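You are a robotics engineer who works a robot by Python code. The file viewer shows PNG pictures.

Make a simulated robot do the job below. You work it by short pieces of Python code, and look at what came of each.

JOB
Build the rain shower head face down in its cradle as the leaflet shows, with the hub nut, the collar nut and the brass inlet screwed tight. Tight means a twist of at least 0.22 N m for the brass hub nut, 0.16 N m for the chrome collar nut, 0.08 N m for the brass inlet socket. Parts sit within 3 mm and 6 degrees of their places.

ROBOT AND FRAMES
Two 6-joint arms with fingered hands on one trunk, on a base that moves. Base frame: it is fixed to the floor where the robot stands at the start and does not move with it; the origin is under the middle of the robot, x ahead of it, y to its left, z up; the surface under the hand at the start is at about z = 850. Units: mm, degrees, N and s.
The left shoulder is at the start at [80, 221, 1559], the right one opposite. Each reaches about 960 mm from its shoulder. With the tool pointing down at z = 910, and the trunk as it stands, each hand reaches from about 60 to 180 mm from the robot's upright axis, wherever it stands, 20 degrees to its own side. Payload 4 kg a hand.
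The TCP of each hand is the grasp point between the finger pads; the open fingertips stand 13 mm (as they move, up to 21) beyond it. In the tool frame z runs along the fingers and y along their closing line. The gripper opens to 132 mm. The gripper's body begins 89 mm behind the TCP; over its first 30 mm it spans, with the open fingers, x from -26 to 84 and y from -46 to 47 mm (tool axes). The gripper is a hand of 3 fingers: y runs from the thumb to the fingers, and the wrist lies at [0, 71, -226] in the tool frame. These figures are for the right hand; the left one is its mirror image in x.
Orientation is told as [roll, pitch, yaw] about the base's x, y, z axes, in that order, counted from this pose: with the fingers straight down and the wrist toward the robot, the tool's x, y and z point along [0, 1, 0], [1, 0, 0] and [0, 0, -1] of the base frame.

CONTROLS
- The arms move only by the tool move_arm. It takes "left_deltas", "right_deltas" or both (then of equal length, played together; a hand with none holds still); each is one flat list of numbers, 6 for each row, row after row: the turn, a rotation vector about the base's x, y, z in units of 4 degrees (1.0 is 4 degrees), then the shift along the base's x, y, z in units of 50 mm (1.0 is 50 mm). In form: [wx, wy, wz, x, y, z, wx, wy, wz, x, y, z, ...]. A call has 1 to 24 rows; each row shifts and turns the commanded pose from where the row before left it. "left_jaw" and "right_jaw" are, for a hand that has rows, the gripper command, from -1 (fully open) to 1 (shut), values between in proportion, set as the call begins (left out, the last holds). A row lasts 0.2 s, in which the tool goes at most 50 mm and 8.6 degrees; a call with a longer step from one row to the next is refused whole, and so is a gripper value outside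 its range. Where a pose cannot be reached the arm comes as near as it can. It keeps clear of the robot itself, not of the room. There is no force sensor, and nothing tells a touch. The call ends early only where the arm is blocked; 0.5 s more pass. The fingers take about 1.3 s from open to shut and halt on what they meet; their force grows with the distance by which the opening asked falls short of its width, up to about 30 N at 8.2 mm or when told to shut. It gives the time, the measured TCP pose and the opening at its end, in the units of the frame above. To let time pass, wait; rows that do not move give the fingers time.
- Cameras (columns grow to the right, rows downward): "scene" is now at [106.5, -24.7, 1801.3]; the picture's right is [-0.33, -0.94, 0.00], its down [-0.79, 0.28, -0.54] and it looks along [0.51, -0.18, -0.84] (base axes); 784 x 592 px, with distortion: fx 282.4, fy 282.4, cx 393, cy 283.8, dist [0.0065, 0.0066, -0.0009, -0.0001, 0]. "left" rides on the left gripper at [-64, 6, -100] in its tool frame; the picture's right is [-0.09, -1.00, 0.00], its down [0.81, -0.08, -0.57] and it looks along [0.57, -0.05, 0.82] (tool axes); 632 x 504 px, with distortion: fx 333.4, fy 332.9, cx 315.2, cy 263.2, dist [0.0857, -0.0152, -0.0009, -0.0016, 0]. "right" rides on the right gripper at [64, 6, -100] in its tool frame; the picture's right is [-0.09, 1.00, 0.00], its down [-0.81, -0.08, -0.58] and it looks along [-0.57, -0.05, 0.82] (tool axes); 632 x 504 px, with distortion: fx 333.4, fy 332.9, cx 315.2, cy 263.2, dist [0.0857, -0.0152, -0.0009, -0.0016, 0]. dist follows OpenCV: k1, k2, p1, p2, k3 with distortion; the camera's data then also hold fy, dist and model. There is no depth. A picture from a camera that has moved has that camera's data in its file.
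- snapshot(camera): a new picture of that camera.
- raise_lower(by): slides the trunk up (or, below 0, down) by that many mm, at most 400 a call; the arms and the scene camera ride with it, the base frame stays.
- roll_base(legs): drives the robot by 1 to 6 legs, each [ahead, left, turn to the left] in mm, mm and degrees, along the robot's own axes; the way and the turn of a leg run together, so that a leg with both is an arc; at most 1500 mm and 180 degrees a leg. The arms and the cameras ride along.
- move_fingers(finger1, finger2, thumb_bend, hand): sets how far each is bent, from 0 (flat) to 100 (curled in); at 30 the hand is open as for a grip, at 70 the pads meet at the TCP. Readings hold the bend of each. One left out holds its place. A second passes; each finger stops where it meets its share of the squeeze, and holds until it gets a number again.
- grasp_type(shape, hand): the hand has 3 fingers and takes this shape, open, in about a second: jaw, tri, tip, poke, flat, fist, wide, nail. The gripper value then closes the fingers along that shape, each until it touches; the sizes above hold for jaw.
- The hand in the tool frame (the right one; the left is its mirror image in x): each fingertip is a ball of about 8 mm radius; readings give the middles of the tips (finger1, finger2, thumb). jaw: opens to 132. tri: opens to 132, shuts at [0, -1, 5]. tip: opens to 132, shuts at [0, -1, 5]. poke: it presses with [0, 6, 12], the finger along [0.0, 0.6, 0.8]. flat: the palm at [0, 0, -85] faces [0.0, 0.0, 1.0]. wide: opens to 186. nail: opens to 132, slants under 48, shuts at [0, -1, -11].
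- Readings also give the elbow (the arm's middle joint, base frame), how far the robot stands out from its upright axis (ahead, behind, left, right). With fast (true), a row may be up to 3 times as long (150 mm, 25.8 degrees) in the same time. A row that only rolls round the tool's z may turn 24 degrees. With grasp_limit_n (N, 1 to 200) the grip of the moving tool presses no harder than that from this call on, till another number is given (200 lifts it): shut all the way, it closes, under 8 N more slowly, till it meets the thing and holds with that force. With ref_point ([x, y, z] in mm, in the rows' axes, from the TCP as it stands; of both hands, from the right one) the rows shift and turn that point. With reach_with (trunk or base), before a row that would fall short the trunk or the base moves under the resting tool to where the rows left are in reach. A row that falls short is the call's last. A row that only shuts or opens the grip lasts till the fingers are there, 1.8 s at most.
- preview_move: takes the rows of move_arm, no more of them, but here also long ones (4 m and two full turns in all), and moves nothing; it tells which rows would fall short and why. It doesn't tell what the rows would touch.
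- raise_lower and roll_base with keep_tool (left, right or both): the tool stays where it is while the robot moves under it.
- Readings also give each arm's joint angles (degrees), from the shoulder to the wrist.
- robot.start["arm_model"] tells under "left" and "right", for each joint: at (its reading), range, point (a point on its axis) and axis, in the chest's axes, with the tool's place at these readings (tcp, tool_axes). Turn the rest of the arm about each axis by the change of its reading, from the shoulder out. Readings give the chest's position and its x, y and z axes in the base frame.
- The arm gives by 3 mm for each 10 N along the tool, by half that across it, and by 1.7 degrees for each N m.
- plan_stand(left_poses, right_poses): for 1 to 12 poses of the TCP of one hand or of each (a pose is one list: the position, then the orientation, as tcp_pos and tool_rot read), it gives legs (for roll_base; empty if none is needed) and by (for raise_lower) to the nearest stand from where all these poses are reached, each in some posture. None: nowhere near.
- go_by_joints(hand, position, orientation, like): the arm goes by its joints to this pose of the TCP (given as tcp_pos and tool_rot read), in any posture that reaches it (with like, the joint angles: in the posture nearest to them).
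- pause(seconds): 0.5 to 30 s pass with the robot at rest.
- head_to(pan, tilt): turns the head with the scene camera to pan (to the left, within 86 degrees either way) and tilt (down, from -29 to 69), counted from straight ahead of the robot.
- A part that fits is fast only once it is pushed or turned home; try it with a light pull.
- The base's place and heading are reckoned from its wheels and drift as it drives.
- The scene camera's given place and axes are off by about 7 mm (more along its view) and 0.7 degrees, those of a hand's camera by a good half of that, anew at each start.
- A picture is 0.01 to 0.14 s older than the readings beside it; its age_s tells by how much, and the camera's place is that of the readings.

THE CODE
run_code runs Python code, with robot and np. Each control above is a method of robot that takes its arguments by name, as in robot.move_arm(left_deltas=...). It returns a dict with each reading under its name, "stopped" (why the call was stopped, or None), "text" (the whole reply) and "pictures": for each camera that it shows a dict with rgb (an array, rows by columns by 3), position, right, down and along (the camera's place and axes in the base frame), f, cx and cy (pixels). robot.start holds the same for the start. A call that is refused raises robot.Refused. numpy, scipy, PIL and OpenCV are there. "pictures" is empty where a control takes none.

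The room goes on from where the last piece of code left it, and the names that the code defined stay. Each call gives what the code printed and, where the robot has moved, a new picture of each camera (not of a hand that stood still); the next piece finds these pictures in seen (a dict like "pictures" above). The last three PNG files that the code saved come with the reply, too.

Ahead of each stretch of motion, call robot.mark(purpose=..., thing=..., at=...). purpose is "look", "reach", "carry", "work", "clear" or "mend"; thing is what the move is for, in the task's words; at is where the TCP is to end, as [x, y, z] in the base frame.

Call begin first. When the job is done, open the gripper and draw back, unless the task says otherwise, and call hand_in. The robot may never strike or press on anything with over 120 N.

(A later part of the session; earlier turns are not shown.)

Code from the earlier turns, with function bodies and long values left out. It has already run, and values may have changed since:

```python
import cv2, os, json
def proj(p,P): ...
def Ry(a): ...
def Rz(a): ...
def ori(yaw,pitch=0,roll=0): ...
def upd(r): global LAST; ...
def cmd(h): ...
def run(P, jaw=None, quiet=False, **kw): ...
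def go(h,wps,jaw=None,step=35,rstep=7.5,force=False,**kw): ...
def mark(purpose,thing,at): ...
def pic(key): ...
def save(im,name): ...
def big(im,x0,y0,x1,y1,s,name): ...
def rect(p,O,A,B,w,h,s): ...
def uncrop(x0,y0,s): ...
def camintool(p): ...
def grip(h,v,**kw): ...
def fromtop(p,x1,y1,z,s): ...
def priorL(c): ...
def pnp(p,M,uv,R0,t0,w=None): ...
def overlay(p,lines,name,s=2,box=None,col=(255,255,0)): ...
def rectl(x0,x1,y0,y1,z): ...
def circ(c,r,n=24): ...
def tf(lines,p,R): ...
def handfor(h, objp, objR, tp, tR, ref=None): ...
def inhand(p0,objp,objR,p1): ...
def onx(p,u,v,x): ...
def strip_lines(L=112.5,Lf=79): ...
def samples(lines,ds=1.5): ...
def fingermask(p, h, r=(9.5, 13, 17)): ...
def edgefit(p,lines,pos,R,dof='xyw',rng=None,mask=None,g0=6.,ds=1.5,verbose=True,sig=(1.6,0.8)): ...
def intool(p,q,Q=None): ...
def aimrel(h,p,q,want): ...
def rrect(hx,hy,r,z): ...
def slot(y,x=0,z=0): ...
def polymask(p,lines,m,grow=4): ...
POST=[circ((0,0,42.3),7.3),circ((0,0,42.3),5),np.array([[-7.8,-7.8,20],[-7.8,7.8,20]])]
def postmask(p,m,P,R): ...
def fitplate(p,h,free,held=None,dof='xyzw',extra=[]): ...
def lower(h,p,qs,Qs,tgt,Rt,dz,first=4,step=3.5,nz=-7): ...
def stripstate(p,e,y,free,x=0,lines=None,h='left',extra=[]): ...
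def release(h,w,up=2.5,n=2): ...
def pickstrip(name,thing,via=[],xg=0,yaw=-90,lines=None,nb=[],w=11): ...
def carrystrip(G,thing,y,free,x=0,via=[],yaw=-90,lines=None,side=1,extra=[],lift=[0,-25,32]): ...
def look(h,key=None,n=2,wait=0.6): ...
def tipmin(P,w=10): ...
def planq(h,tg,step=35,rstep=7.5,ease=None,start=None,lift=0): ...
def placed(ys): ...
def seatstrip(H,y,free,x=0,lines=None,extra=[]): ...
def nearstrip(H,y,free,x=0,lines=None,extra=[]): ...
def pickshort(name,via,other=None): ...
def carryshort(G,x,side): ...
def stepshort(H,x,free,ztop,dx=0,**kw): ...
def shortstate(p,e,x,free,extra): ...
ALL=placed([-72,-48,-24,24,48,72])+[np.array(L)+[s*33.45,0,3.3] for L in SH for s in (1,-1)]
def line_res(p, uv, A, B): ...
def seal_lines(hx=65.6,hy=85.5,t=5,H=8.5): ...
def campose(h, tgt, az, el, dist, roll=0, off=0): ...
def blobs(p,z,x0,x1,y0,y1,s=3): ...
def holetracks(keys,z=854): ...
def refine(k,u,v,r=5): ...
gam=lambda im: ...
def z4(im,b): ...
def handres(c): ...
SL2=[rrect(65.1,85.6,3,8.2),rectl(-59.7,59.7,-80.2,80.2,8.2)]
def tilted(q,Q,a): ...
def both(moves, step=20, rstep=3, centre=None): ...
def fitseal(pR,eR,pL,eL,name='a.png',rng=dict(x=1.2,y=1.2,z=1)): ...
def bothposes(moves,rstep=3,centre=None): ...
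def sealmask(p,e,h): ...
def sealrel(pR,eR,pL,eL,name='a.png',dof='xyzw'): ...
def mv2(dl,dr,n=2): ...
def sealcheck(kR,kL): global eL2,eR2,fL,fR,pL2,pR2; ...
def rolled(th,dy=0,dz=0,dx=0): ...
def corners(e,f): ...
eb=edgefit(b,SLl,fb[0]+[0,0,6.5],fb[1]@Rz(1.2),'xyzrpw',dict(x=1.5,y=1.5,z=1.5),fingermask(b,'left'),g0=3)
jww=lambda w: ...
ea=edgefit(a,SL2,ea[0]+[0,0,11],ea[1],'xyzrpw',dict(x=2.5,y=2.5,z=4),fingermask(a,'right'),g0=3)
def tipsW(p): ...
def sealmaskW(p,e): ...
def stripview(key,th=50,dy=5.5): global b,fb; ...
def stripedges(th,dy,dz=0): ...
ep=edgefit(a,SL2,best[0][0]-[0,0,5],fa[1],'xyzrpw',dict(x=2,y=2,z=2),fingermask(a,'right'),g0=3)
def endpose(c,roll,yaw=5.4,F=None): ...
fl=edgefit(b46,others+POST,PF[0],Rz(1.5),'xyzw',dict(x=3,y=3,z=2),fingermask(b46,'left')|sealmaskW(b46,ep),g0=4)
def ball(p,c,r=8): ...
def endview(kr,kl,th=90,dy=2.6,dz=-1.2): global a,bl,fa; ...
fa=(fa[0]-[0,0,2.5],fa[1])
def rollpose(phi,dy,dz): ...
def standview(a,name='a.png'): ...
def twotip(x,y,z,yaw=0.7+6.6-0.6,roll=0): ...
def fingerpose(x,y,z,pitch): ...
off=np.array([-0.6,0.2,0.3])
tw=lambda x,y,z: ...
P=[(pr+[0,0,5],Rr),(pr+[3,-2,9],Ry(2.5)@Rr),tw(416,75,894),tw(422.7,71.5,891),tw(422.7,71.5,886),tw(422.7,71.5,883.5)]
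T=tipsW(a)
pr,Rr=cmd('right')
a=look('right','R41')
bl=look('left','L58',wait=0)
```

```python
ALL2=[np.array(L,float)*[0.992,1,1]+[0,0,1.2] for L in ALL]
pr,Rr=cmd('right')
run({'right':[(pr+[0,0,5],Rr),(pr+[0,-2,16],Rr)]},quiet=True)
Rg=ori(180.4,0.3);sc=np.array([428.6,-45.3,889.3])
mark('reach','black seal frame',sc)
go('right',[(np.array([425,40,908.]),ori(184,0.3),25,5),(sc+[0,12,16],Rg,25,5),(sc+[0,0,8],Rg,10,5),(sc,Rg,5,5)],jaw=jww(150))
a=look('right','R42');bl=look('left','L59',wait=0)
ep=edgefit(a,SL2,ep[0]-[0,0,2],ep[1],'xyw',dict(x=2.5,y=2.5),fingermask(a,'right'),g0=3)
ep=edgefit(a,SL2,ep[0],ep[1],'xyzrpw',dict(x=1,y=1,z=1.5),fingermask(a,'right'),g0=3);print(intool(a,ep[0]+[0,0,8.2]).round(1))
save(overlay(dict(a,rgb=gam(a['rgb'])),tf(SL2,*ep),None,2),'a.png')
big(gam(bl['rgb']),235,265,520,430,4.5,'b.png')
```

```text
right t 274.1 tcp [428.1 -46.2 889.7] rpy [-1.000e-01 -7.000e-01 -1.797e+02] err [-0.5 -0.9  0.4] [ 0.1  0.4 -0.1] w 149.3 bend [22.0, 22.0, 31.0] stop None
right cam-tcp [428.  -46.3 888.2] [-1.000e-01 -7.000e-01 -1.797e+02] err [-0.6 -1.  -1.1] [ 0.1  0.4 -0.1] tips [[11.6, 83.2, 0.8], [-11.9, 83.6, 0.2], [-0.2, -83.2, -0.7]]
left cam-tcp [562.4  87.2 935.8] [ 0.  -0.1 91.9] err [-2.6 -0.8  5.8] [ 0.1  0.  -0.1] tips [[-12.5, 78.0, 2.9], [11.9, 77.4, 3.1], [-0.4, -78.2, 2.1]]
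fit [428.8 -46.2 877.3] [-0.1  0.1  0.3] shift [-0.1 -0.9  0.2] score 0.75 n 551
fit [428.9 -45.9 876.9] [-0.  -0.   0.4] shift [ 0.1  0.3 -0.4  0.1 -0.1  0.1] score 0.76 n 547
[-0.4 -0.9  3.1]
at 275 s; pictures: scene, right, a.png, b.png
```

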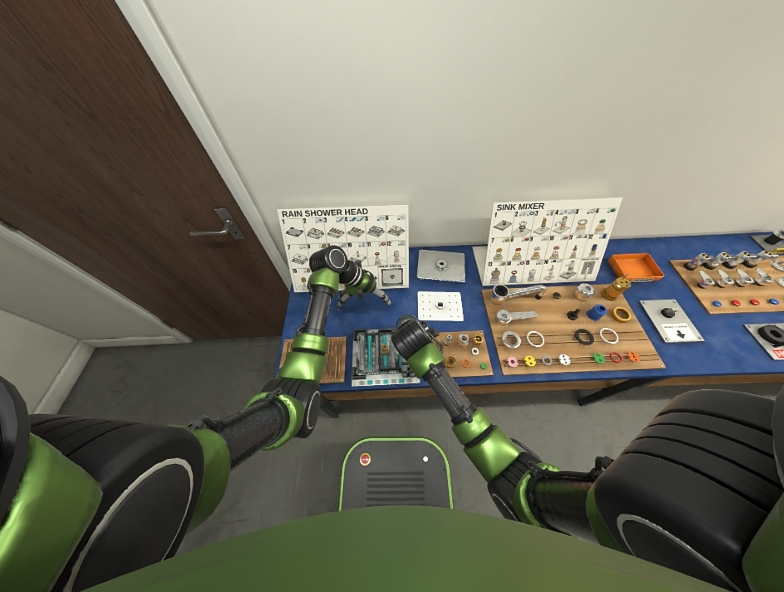

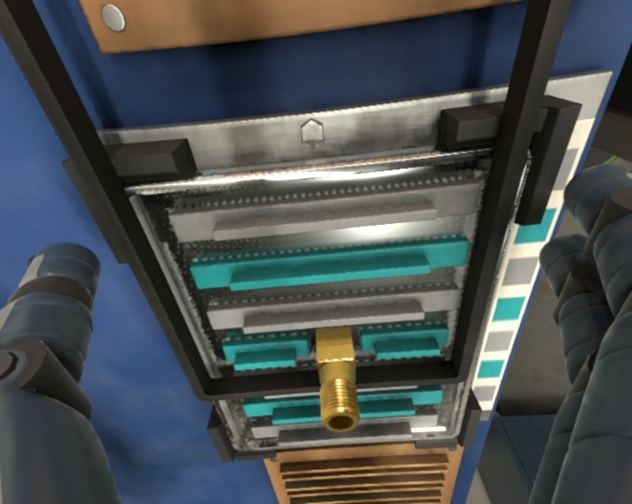

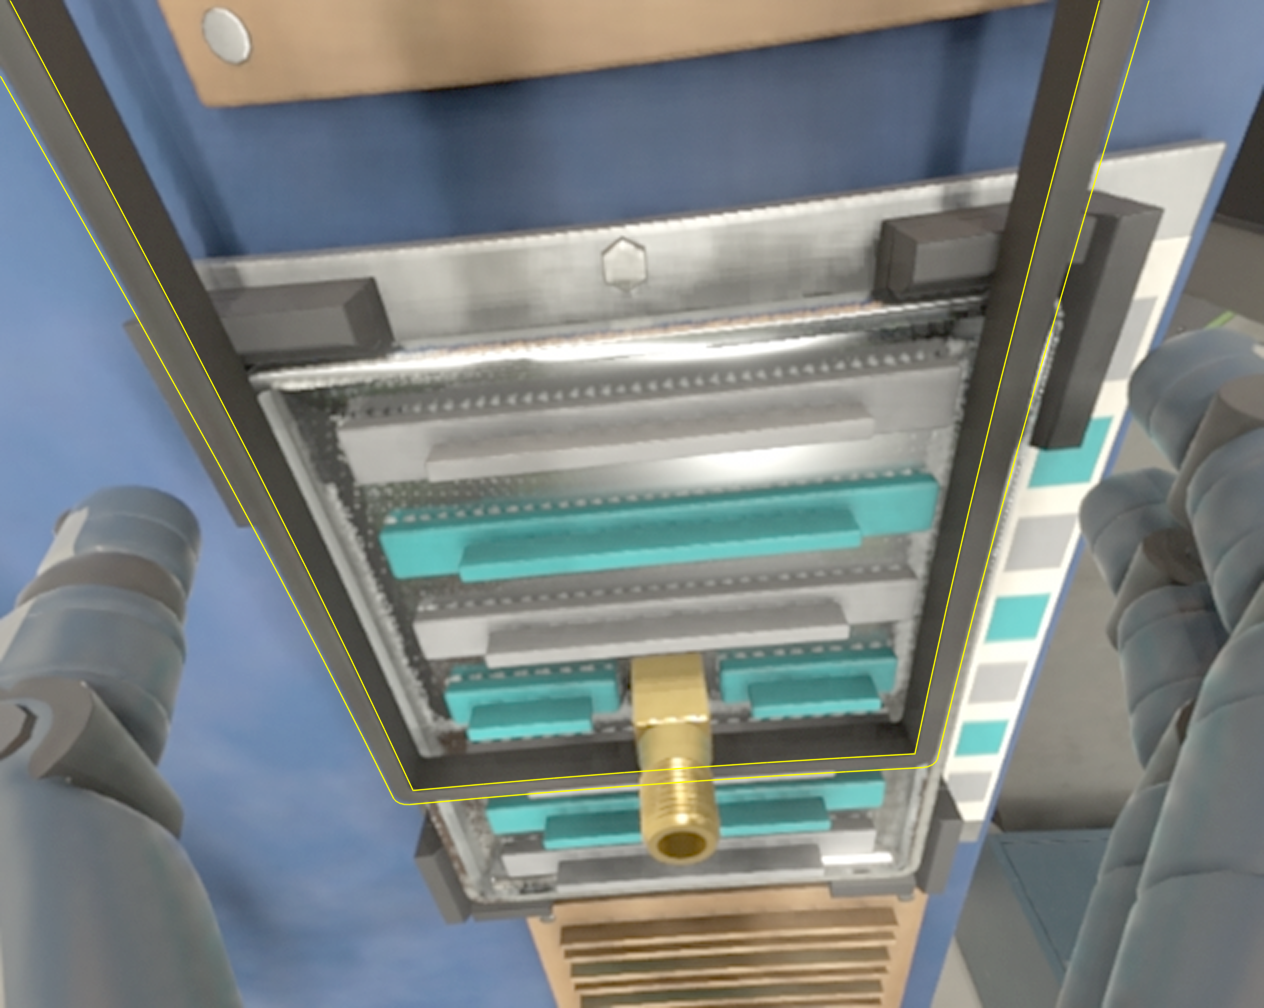

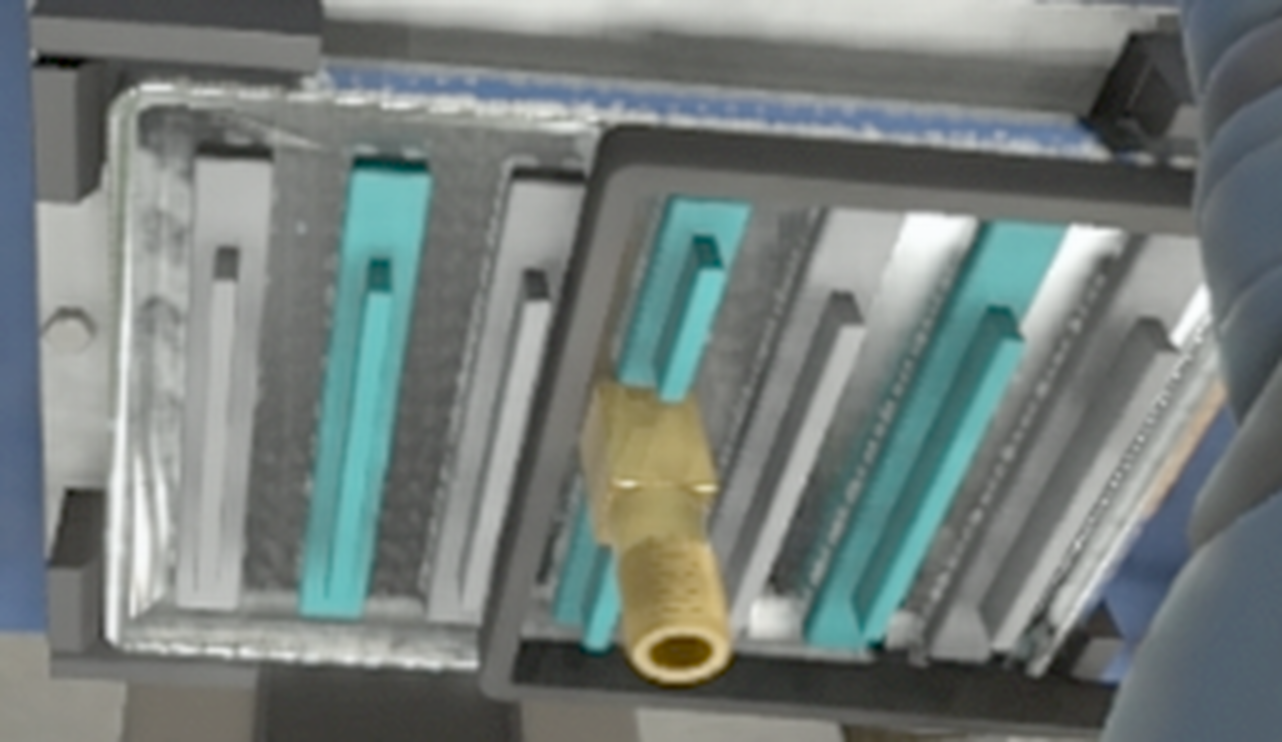

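```python
pr,Rr=cmd('right')
run({'right':[(pr+[0.5,0.3,0.3],Rr)]},{'right':1},grasp_limit_n=8)
a=look('right','R43',wait=0.5)
e0=edgefit(a,SL2,ep[0],ep[1],'xyzrpw',dict(x=2,y=1.5,z=1),fingermask(a,'right'),g0=3);print(intool(a,e0[0]+[0,0,8.2]).round(1))
eS=(a,)+e0
d=np.array([423.0,21.8,0])-e0[0]*[1,1,0];pr,Rr=cmd('right')
mark('carry','black seal frame',pr+d)
Rn=Rz(0.2)@Rr
go('right',[(pr+[0,0,8],Rr,4,5),(pr+[0,3,15],Rr,8,5),(pr+d+[0,-6,15],Rn,14,5),(pr+d+[0,0,12],Rn,7,5),(pr+d+[0,0,5],Rn,4,5)])
def sealview(kr,kl,rng=dict(x=1,y=1.2,z=1)):
    global a,bl,fa,fl,ea,eb
    a=look('right',kr);bl=look('left',kl,wait=0)
    e=inhand(*eS,a)
    ea=edgefit(a,SL2,e[0],e[1],'xyzrpw',rng,fingermask(a,'right'),g0=3)
    fa=edgefit(a,ALL2+POST,np.array([423.,21.8,868.3]),Rz(0.6),'xyw',dict(x=2.5,y=2.5),fingermask(a,'right')|sealmaskW(a,ea),g0=5)
    fa=edgefit(a,ALL2+POST,fa[0],fa[1],'xyzw',dict(x=0.5,y=1,z=1.5),fingermask(a,'right')|sealmaskW(a,ea),g0=5)
    print('R',corners(ea,fa))
    fl=edgefit(bl,[L for L in ALL2 if L[:,1].mean()>15],np.array([423.7,23,868.3]),Rz(1.4),'xyzw',dict(x=1.5,y=1.5,z=1),fingermask(bl,'left')|sealmaskW(bl,ea),g0=4)
    e2=(fl[0]+fl[1]@(fa[1].T@(ea[0]-fa[0])),fl[1]@fa[1].T@ea[1])
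    save(overlay(dict(a,rgb=gam(a['rgb'])),tf(SL2,*ea)+tf(ALL2+POST,*fa),None,2),'a.png')
    g=dict(bl,rgb=gam(bl['rgb']));box=(240,265,400,440)
    save(np.hstack([overlay(g,[],None,4.5,box),overlay(g,tf(SL2+[np.array(SL2[0])*[1,1,0]],*e2)+tf(ALL2,*fl),None,4.5,box)]),'b.png')
sealview('R44','L60')
```

```text
right t 276.3 tcp [428.9 -44.5 890.1] rpy [-1.000e-01 -9.000e-01 -1.797e+02] err [-0.2  0.5  0.5] [ 0.1  0.6 -0.1] w 126.9 bend [31.0, 31.0, 32.0] stop None
right cam-tcp [429.5 -43.8 891.3] [-1.000e-01 -8.000e-01 -1.798e+02] err [0.4 1.2 1.7] [ 0.1  0.5 -0.2] tips [[12.1, 71.2, 5.7], [-12.3, 71.7, 5.4], [0.2, -72.2, 3.9]]
fit [430.9 -44.  875.2] [-0.  -0.1  0.2] shift [ 2.   1.9 -1.7 -0.  -0.  -0.3] score 0.70 n 520
[ 0.2 -1.5  7.9]
right t 279.5 tcp [422.7  19.  894.2] rpy [ 1.000e-01 -8.000e-01 -1.792e+02] err [ 1.4 -1.9 -0.4] [-0.1  0.5  0.2] w 126.9 bend [31.0, 31.0, 32.0] stop None
right cam-tcp [422.8  18.4 894.5] [  -0.    -0.7 -179.2] err [ 1.5 -2.4 -0.1] [0.  0.4 0.2] tips [[12.1, 71.2, 5.7], [-12.3, 71.7, 5.4], [0.2, -72.2, 3.9]]
left cam-tcp [562.4  87.4 935.8] [ 0.  -0.  91.9] err [-2.6 -0.6  5.8] [ 0.   0.  -0.1] tips [[-12.5, 78.0, 2.9], [11.9, 77.4, 3.1], [-0.4, -78.2, 2.1]]
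fit [424.1  19.  878. ] [ 0.6 -0.1  0.7] shift [-0.   0.8 -0.3  0.6  0.1 -0. ] score 0.69 n 542
fit [424.2  21.5 868.3] [0.  0.  0.6] shift [ 1.2 -0.3  0. ] score 0.66 n 1557
fit [424.3  21.1 869.4] [0.  0.  0.6] shift [ 0.1 -0.4  1.1 -0. ] score 0.72 n 1580
R [array([-65.1, -87.9,   7.7]), array([-65.5,  83.3,   9.4]), array([64.7, 83.6,  9.6]), array([ 65.1, -87.6,   7.9])]
fit [422.9  22.7 867.3] [0.  0.  1.5] shift [-0.8 -0.3 -1.   0.1] score 0.83 n 521
at 280 s; pictures: scene, right, a.png, b.png
```

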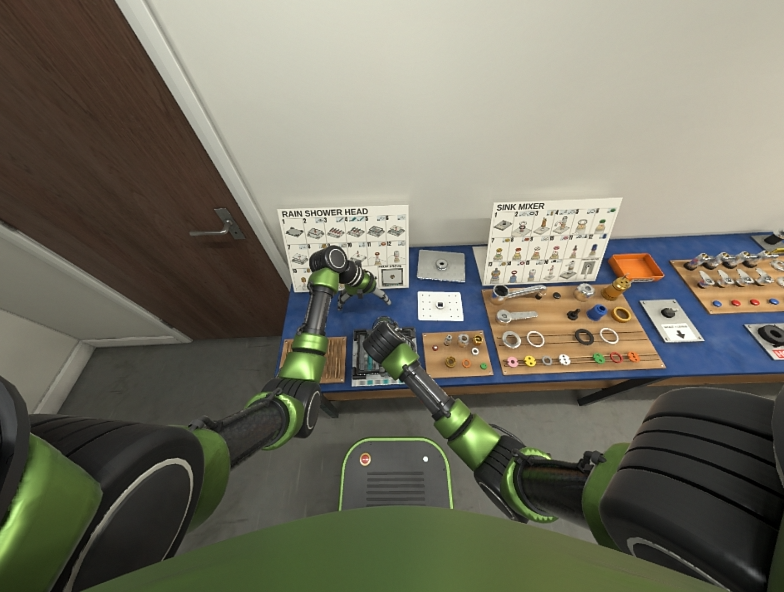

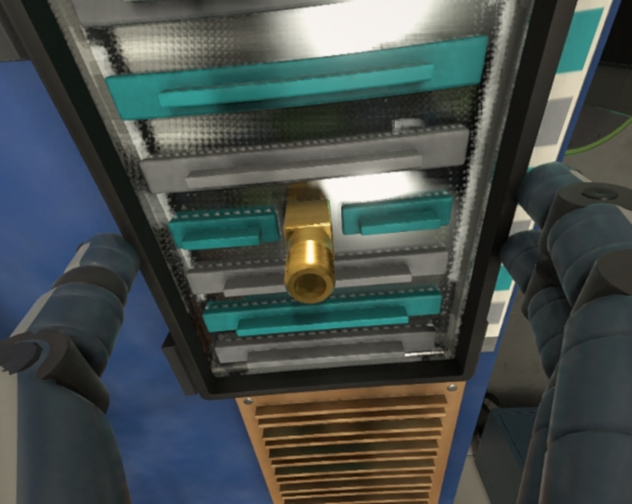

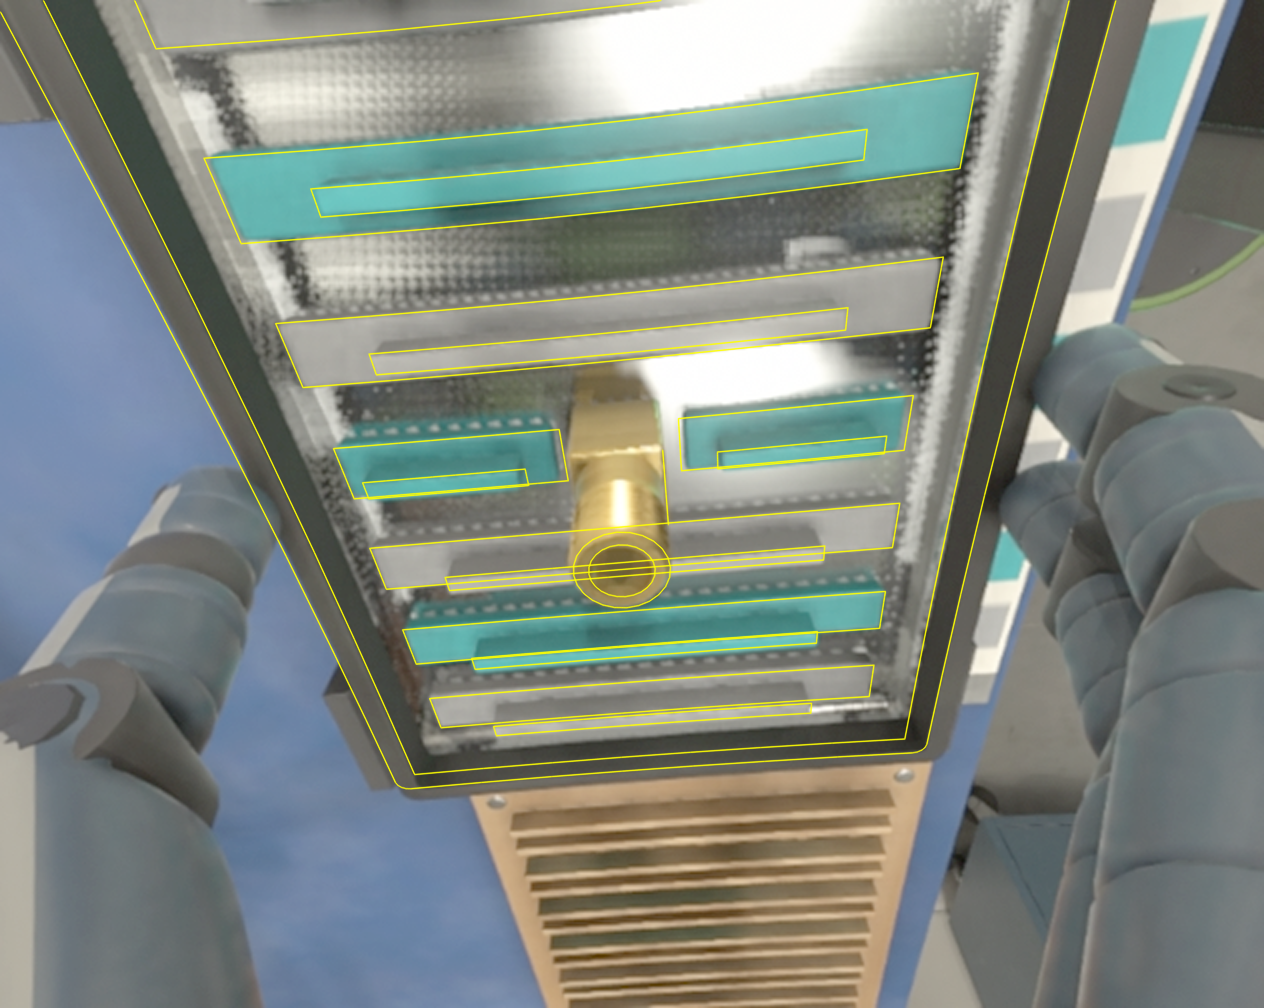

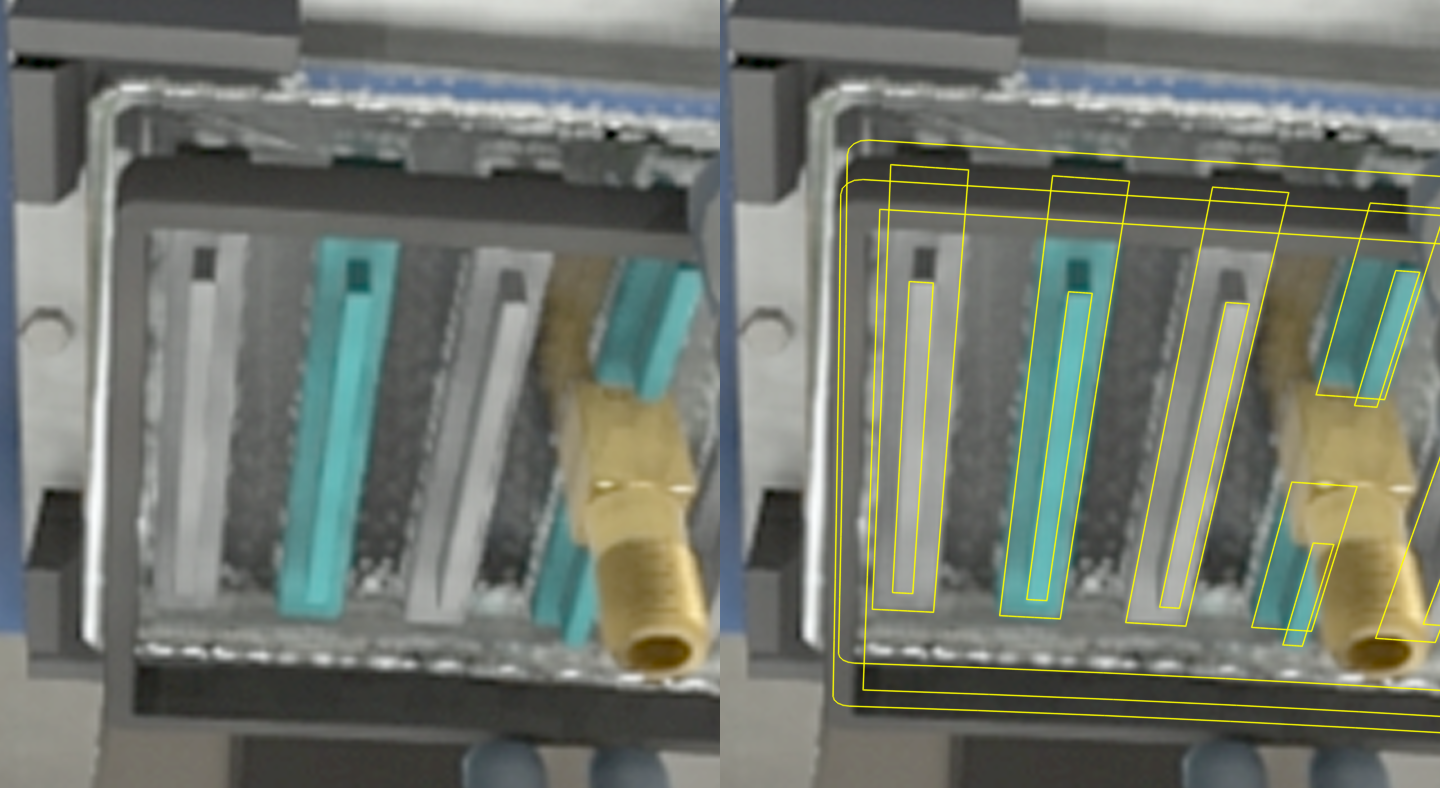

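```python
a43=pic('R43');tp,tR=a43['tool']
e0=edgefit(a43,SL2,tp+tR@np.array([0,0,4.3])-[0,0,8.2],Rz(0.3),'xyzrpw',dict(x=1,y=1,z=1),fingermask(a43,'right'),g0=3);print(intool(a43,e0[0]+[0,0,8.2]).round(1))
eS=(a43,)+e0
def leftfit(e2):
    m=fingermask(bl,'left').copy();m[:,392:]=1
    Ls=[np.array([[65.1,85.6,8.2],[-65.1,85.6,8.2]]),np.array([[59.7,80.2,8.2],[-59.7,80.2,8.2]]),np.array([[59.7,80.2,8.2],[59.7,0,8.2]]),np.array([[65.1,82,0],[65.1,0,0]]),np.array([[-65.1,82,8.2],[-65.1,0,8.2]]),np.array([[-59.7,80,8.2],[-59.7,0,8.2]])]
    return edgefit(bl,Ls,e2[0],e2[1],'xyzw',dict(x=1,y=2,z=1),m,g0=3)
def sealview(kr,kl,rng=dict(x=1,y=1.2,z=1),new=True):
    global a,bl,fa,fl,ea,eb
    if new: a=look('right',kr);bl=look('left',kl,wait=0)
    e=inhand(*eS,a)
    ea=edgefit(a,SL2,e[0],e[1],'xyzrpw',rng,fingermask(a,'right'),g0=3)
    fa=edgefit(a,ALL2+POST,np.array([423.,21.8,868.3]),Rz(0.6),'xyw',dict(x=2.5,y=2.5),fingermask(a,'right')|sealmaskW(a,ea),g0=5)
    fa=edgefit(a,ALL2+POST,fa[0],fa[1],'xyzw',dict(x=0.5,y=1,z=1.5),fingermask(a,'right')|sealmaskW(a,ea),g0=5)
    print('R',corners(ea,fa))
    fl=edgefit(bl,[L for L in ALL2 if L[:,1].mean()>15],np.array([423.7,23,868.3]),Rz(1.4),'xyzw',dict(x=1.5,y=1.5,z=1),fingermask(bl,'left')|sealmaskW(bl,ea),g0=4)
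    e2=(fl[0]+fl[1]@(fa[1].T@(ea[0]-fa[0])),fl[1]@fa[1].T@ea[1])
    eb=leftfit(e2);print('L',corners(eb,fl))
    save(overlay(dict(a,rgb=gam(a['rgb'])),tf(SL2,*ea)+tf(ALL2+POST,*fa),None,2),'a.png')
    g=dict(bl,rgb=gam(bl['rgb']));box=(240,265,400,440)
    save(np.hstack([overlay(g,[],None,4.5,box),overlay(g,tf(SL2+[np.array(SL2[0])*[1,1,0]],*eb)+tf(ALL2,*fl),None,4.5,box)]),'b.png')
sealview(0,0,new=False)
```

```text
fit [428.4 -44.2 879.4] [0.1 0.5 0.3] shift [-1.1 -0.4  0.6  0.1  0.5 -0. ] score 0.74 n 522
[0.4 1.1 3.7]
fit [421.3  18.2 882.2] [ 0.6 -0.3  0.8] shift [-0.4  0.2 -0.4  0.6 -0.7 -0. ] score 0.74 n 521
fit [424.2  21.5 868.3] [0.  0.  0.6] shift [ 1.2 -0.3  0. ] score 0.66 n 1659
fit [424.3  21.1 869.4] [0.  0.  0.6] shift [ 0.1 -0.4  1.1 -0. ] score 0.72 n 1679
R [array([-67.8, -88.7,  11.5]), array([-68.4,  82.5,  13.4]), array([61.8, 83. , 14. ]), array([ 62.4, -88.2,  12.2])]
fit [423.7  22.7 867.3] [0.  0.  1.4] shift [-0.  -0.3 -1.   0. ] score 0.83 n 505
fit [425.8  21.2 882.9] [ 0.6 -0.3  1.1] shift [ 5.   1.5  2.9 -0.6] score 0.81 n 374
L [array([-63.6, -86.7,  14.4]), array([-62.5,  84.4,  16.2]), array([67.7, 83.7, 16.9]), array([ 66.6, -87.5,  15. ])]
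at 280 s; pictures: a.png, b.png
```

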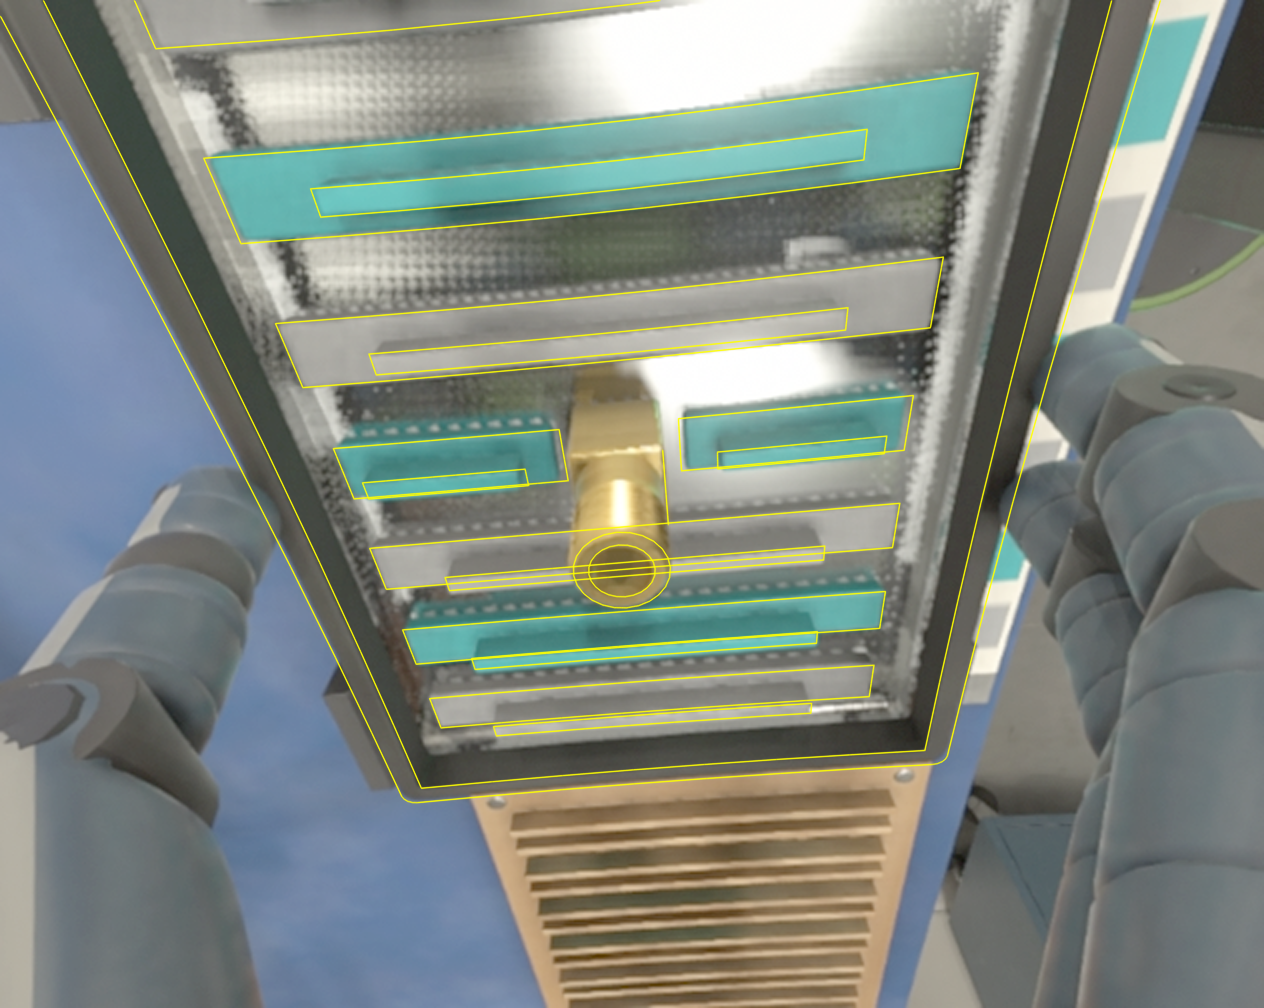

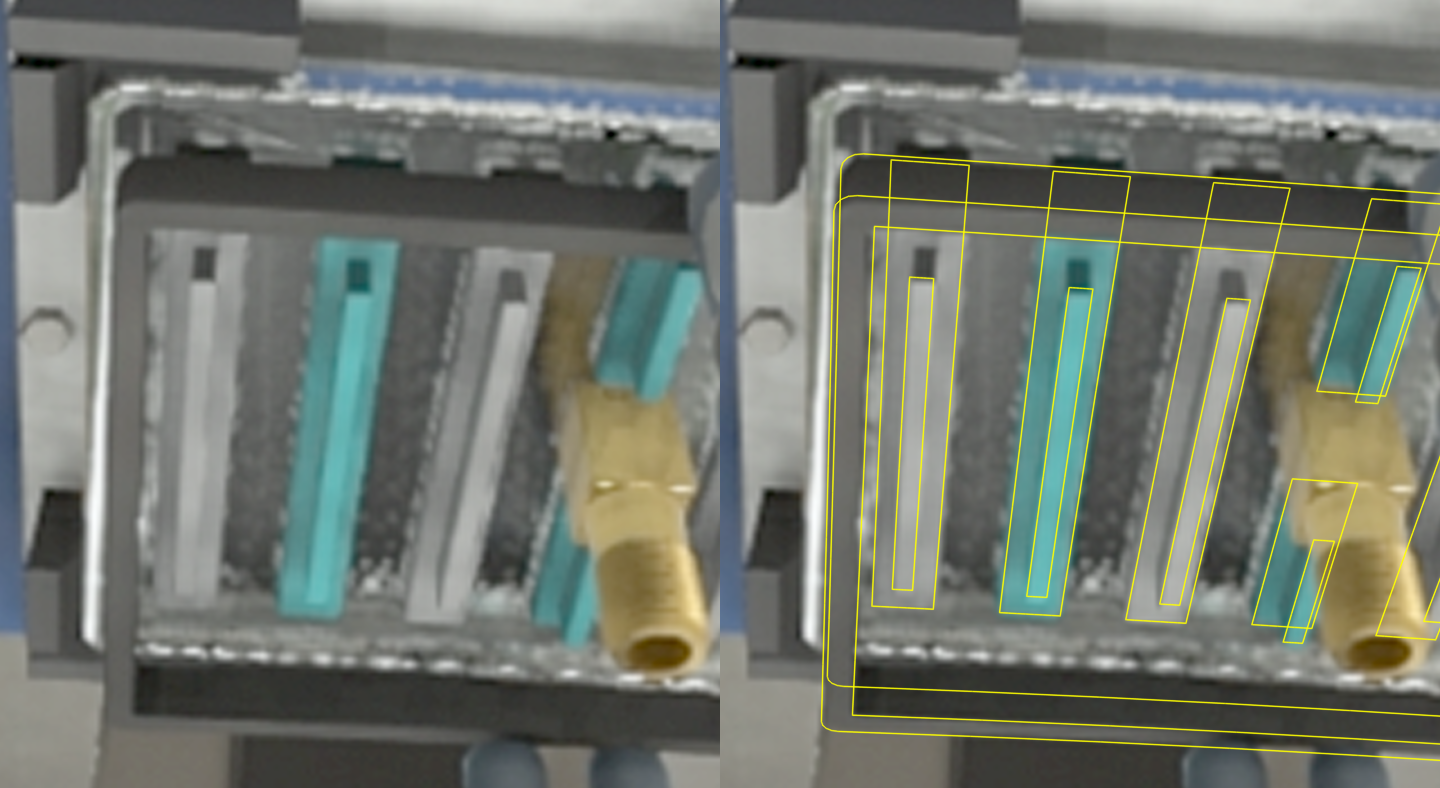

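```python
def prof(p,F,z,xs,ys,axis):
    X,Y=np.meshgrid(xs,ys,indexing='ij');Pn=np.stack([X,Y,np.full_like(X,z)],-1)@F[1].T+F[0]
    uv=proj(p,Pn).astype(np.float32);im=cv2.remap(p['rgb'].astype(np.float32),uv[...,0],uv[...,1],cv2.INTER_CUBIC)
    return im.mean(1-axis)
def edges(v,s,thr=1.0,ch=None):
    g=np.log(v.mean(-1)+8) if ch is None else ch(v)
    d=np.gradient(cv2.GaussianBlur(g[:,None],(1,0),sigmaX=0.1,sigmaY=2.5)[:,0],s)
    out=[(round(float(s[i]),1),round(float(d[i]),2)) for i in range(1,len(s)-1) if abs(d[i])>thr and abs(d[i])>=abs(d[i-1]) and abs(d[i])>abs(d[i+1])]
    return out
def sealread(zt):
    xs=np.arange(-75,75,0.1)
    for y0,y1 in((-52,-44),(44,52)):
        v=prof(a,fa,zt,xs,np.arange(y0,y1,0.5),0);e=edges(v,xs,0.1);print('seal',y0,[x for x in e if abs(x[0])>54])
        v=prof(a,fa,4.5,xs,np.arange(y0+1,y1-1,0.5),0);e=edges(v,xs,0.1,lambda v:np.log((v[:,1]+8)/(v[:,0]+8)));print('teal',y0,[x for x in e if 50<abs(x[0])<60])
    ys=np.arange(60,95,0.1)
    for x0,x1 in((-50,-35),(20,35)):
        v=prof(bl,fl,zt+1,np.arange(x0,x1,0.5),ys,1);print('left seal',x0,edges(v,ys,0.1))
        v=prof(bl,fl,6,np.arange(x0,x1,0.5),ys,1);print('left rim ',x0,edges(v,ys,0.1))
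sealread(20.5)
```

```text
seal -52 [(-74.7, 0.91), (-73.5, -0.69), (-67.2, -1.11), (-62.7, -0.96), (-57.8, 1.53), (-56.8, -0.5), (57.2, 0.79), (61.8, 0.74), (74.5, -0.15)]
teal -52 [(-56.1, 0.74), (55.1, -0.87)]
seal 44 [(-74.6, 0.84), (-73.4, -0.11), (-69.0, -1.3), (-63.5, -0.77), (-58.3, 1.11), (-56.4, -0.22), (57.7, 0.48), (62.4, -0.15), (64.2, 0.33), (69.3, 0.33)]
teal 44 [(-55.9, 0.58), (56.1, -0.69)]
left seal -50 [(61.9, 0.14), (65.4, -0.39), (66.8, 0.3), (70.6, -0.21), (72.9, 0.24), (76.9, -0.22), (78.8, -0.16), (80.0, 0.17), (83.6, -0.11), (84.8, 0.44), (85.8, 0.38), (88.0, -0.77), (89.4, 0.18), (92.2, 0.21)]
left rim  -50 [(65.7, 0.52), (73.6, -0.23), (77.4, -0.21), (80.3, -0.37), (87.0, 0.82), (90.3, -1.27), (94.5, 0.19)]
left seal 20 [(65.6, 0.55), (69.9, 0.15), (73.1, -0.31), (76.5, 0.34), (78.8, -0.53), (80.0, 0.18), (83.1, -0.17), (84.4, 1.19), (86.3, -0.87), (87.7, 0.53)]
left rim  20 [(65.6, 0.33), (70.0, 0.1), (73.7, -0.23), (77.5, 0.19), (80.1, -0.45), (81.2, 0.17), (85.0, -0.21), (86.2, 1.09), (87.7, -0.83), (89.8, 0.5)]
at 280 s; pictures: none, as the robot has not moved
```

```python
pr,Rr=cmd('right')
run({'right':[(pr+[1.3,0.7,-0.8],Rr),(pr+[2.5,1.3,-1.8],Rr)]},quiet=True)
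sealview('R45','L61');sealread(ea[0][2]-fa[0][2]+8.2-0.5)
```

```text
right cam-tcp [424.1  20.7 891.4] [  -0.    -0.7 -179.2] err [ 0.4 -1.4 -1.4] [0.  0.4 0.2] tips [[12.1, 71.2, 5.7], [-12.3, 71.7, 5.4], [0.2, -72.2, 3.9]]
left cam-tcp [562.4  87.3 935.8] [ 0.  -0.  91.9] err [-2.6 -0.7  5.8] [ 0.   0.  -0.1] tips [[-12.5, 78.0, 2.9], [11.9, 77.4, 3.1], [-0.4, -78.2, 2.1]]
fit [422.8  20.  879.2] [ 0.8 -0.1  0.7] shift [-0.2 -0.3 -0.3  0.7 -0.6 -0.2] score 0.75 n 521
fit [422.9  23.2 868.3] [0.  0.  0.6] shift [-0.1  1.4  0. ] score 0.68 n 1623
fit [422.7  22.9 869. ] [0.  0.  0.6] shift [-0.2 -0.3  0.7 -0.1] score 0.72 n 1631
R [array([-64.9, -88.5,   8.9]), array([-65.1,  82.6,  11.2]), array([65.1, 82.8, 11.4]), array([ 65.3, -88.4,   9.1])]
fit [422.2  22.5 866.6] [0.  0.  1.4] shift [-1.5 -0.5 -1.7  0. ] score 0.83 n 543
fit [427.6  21.8 879.5] [ 0.8 -0.1  1.2] shift [ 5.3  2.1  2.8 -0.3] score 0.83 n 374
L [array([-60.1, -86.2,  11.7]), array([-59.3,  85. ,  14. ]), array([70.9, 84.4, 14.2]), array([ 70.1, -86.8,  11.9])]
seal -52 [(-73.9, -0.73), (-64.2, -0.99), (-59.7, -0.95), (-54.8, 1.03), (54.7, -1.23), (60.1, 0.84), (64.7, 0.72)]
teal -52 [(-55.3, 0.78), (55.4, -0.94)]
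seal 44 [(-74.7, 0.14), (-73.9, -0.22), (-70.0, -0.79), (-68.6, -0.31), (-60.5, -0.75), (-55.6, -0.17), (60.5, 0.5), (65.3, -0.18), (66.5, 0.16), (69.8, 0.18), (71.4, 0.24)]
teal 44 [(-55.2, 0.6), (55.1, -0.17), (56.4, -0.67)]
left seal -50 [(78.9, -0.18), (80.3, 0.22), (85.6, 0.59), (86.3, 0.58), (88.8, -1.18), (90.1, 0.35), (92.9, 0.31)]
left rim  -50 [(60.5, 0.23), (63.6, -0.28), (65.6, 0.7), (73.7, -0.22), (77.7, -0.3), (79.3, 0.23), (80.6, -0.36), (87.3, 0.82), (90.6, -1.24), (93.1, -0.1), (94.6, 0.13)]
left seal 20 [(65.8, 0.5), (70.0, 0.19), (73.4, -0.35), (76.8, 0.27), (79.4, -0.5), (80.5, 0.29), (83.6, -0.17), (85.0, 1.17), (86.8, -0.91), (88.2, 0.52)]
left rim  20 [(65.7, 0.31), (70.1, 0.19), (74.0, -0.33), (77.6, 0.21), (80.5, -0.51), (81.5, 0.19), (85.2, -0.2), (86.5, 1.07), (87.9, -0.82), (90.1, 0.51)]
at 281 s; pictures: scene, a.png, b.png
```

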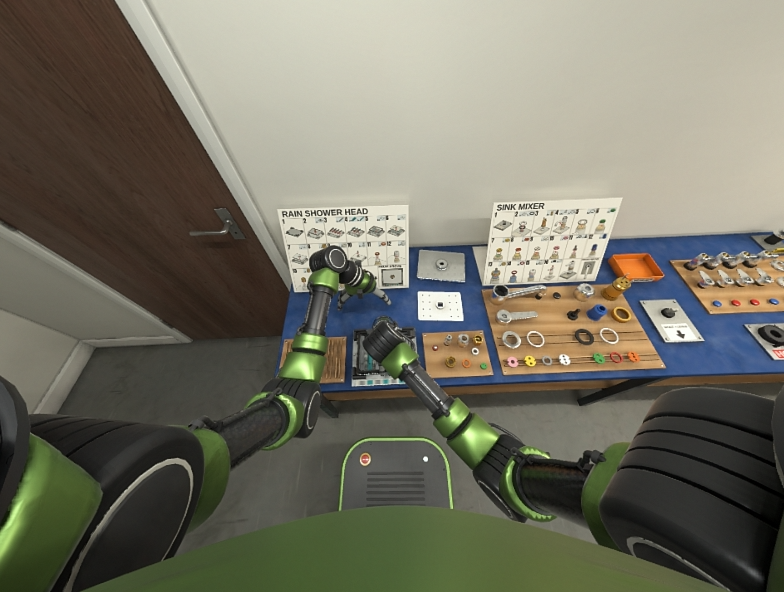

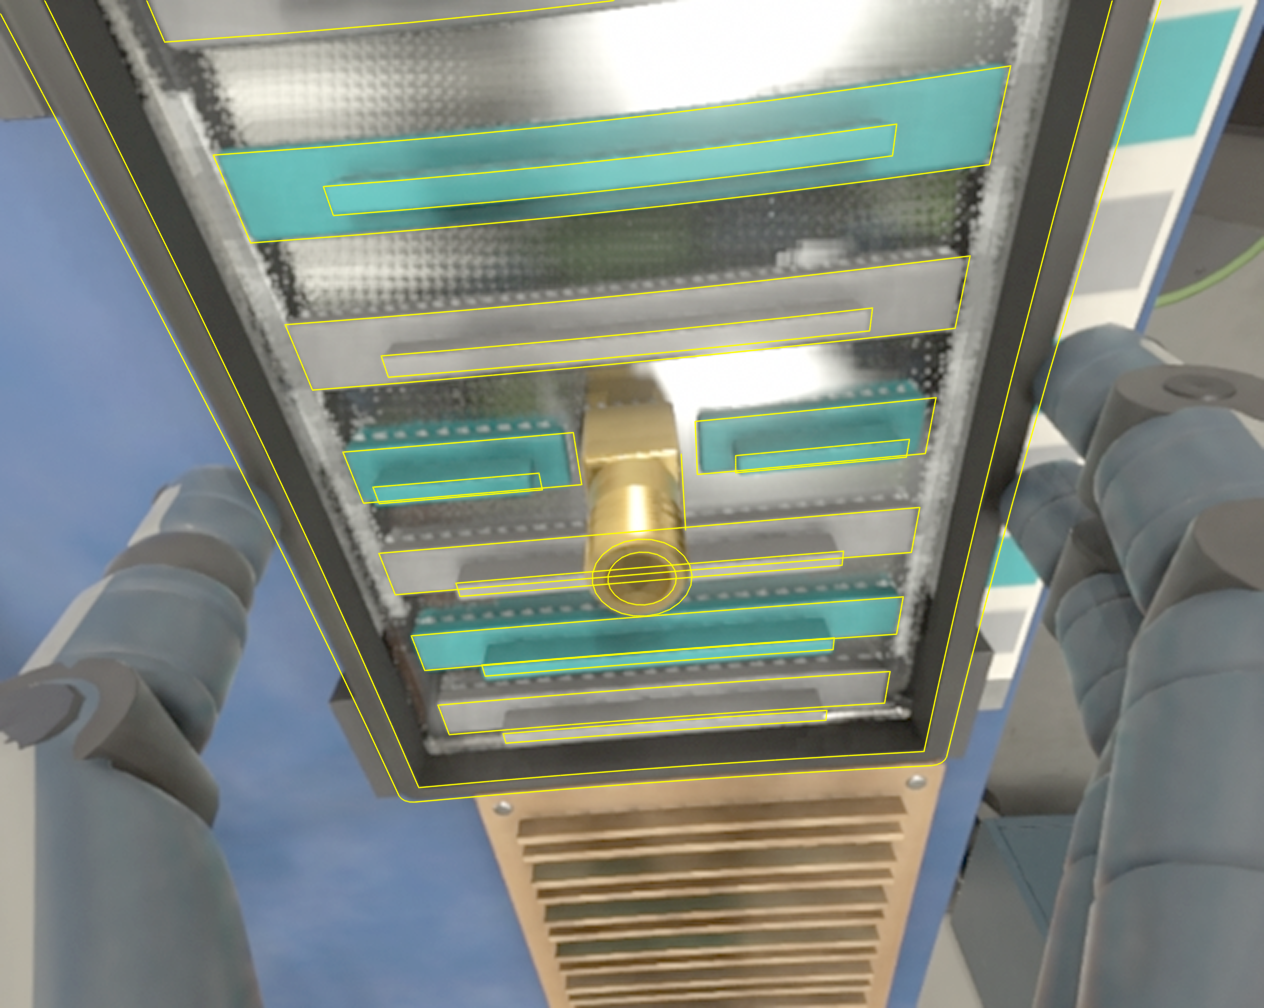

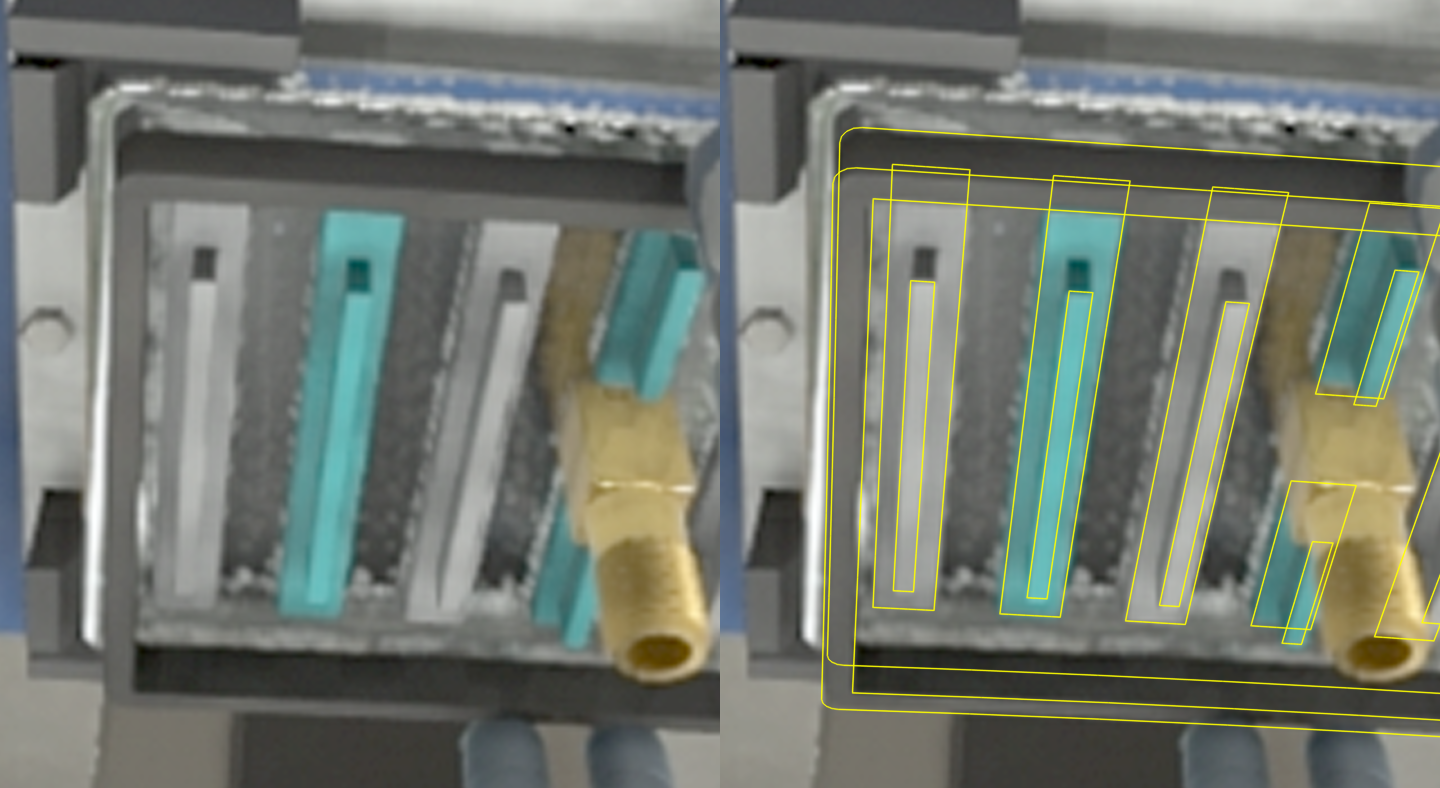

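```python
pr,Rr=cmd('right')
run({'right':[(pr+[0,1.5,-0.5],Rr),(pr+[0,1.5,-1.0],Rr)]},quiet=True)
sealview('R46','L62');sealread(ea[0][2]-fa[0][2]+8.2-0.5)
```

```text
right cam-tcp [424.2  23.  891.1] [-1.000e-01 -7.000e-01 -1.792e+02] err [ 0.5 -0.6 -0.7] [0.1 0.4 0.2] tips [[12.1, 71.2, 5.7], [-12.3, 71.7, 5.4], [0.2, -72.2, 3.9]]
left cam-tcp [562.4  87.3 935.9] [ 0.  -0.  91.9] err [-2.6 -0.7  5.9] [ 0.   0.  -0.1] tips [[-12.5, 78.0, 2.9], [11.9, 77.4, 3.1], [-0.4, -78.2, 2.1]]
fit [422.8  22.9 878.7] [ 0.1 -0.3  0.8] shift [-0.3  0.3 -0.6  0.  -0.8 -0. ] score 0.74 n 521
fit [423.3  22.8 868.3] [0.  0.  0.6] shift [0.3 1.  0. ] score 0.67 n 1603
fit [423.6  22.4 869.2] [0.  0.  0.6] shift [ 0.3 -0.4  0.9 -0.1] score 0.72 n 1609
R [array([-65.4, -85.4,   8.9]), array([-66.3,  85.8,   9.3]), array([63.9, 86.4, 10. ]), array([ 64.8, -84.8,   9.6])]
fit [421.9  22.5 866.7] [0.  0.  1.4] shift [-1.8 -0.5 -1.6  0. ] score 0.82 n 591
fit [427.   24.3 878.8] [ 0.1 -0.3  1.6] shift [ 5.9  1.3  2.7 -0.1] score 0.81 n 379
L [array([-59.7, -84.1,  11.6]), array([-60.2,  87.1,  11.9]), array([70. , 87.5, 12.6]), array([ 70.5, -83.7,  12.3])]
seal -52 [(-74.6, -0.72), (-65.1, -0.94), (-60.6, -0.99), (-55.6, 1.04), (-54.4, 0.36), (54.3, -1.26), (59.8, 0.8), (64.5, 0.67), (74.5, -0.14)]
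teal -52 [(-55.9, 0.76), (55.0, -0.93)]
seal 44 [(-74.6, -0.27), (-70.7, -0.58), (-68.6, -0.36), (-65.6, 0.14), (-61.2, -0.69), (-56.5, -0.2), (59.6, 0.48), (60.8, -0.1), (64.4, -0.33), (66.7, 0.24), (69.6, 0.19), (71.8, 0.19)]
teal 44 [(-56.0, 0.54), (56.1, -0.64), (58.4, -0.1)]
left seal -50 [(81.6, -0.24), (83.1, 0.31), (86.0, -0.13), (87.5, 0.79), (88.9, -1.15), (90.2, 0.4), (93.0, 0.36)]
left rim  -50 [(60.7, -0.18), (62.5, 0.14), (65.7, 0.76), (73.8, -0.2), (77.6, -0.33), (80.8, -0.18), (82.3, 0.15), (83.8, -0.27), (87.7, -0.11), (89.2, 0.72), (90.7, -1.01), (94.5, 0.18)]
left seal 20 [(65.8, 0.49), (70.1, 0.23), (73.5, -0.38), (77.0, 0.23), (78.2, -0.17), (82.1, -0.54), (83.3, 0.24), (88.1, 0.69)]
left rim  20 [(65.7, 0.32), (70.1, 0.21), (74.0, -0.39), (77.8, 0.2), (83.4, -0.53), (84.7, 0.24), (88.7, -0.15), (89.8, 0.7)]
at 283 s; pictures: scene, a.png, b.png
```

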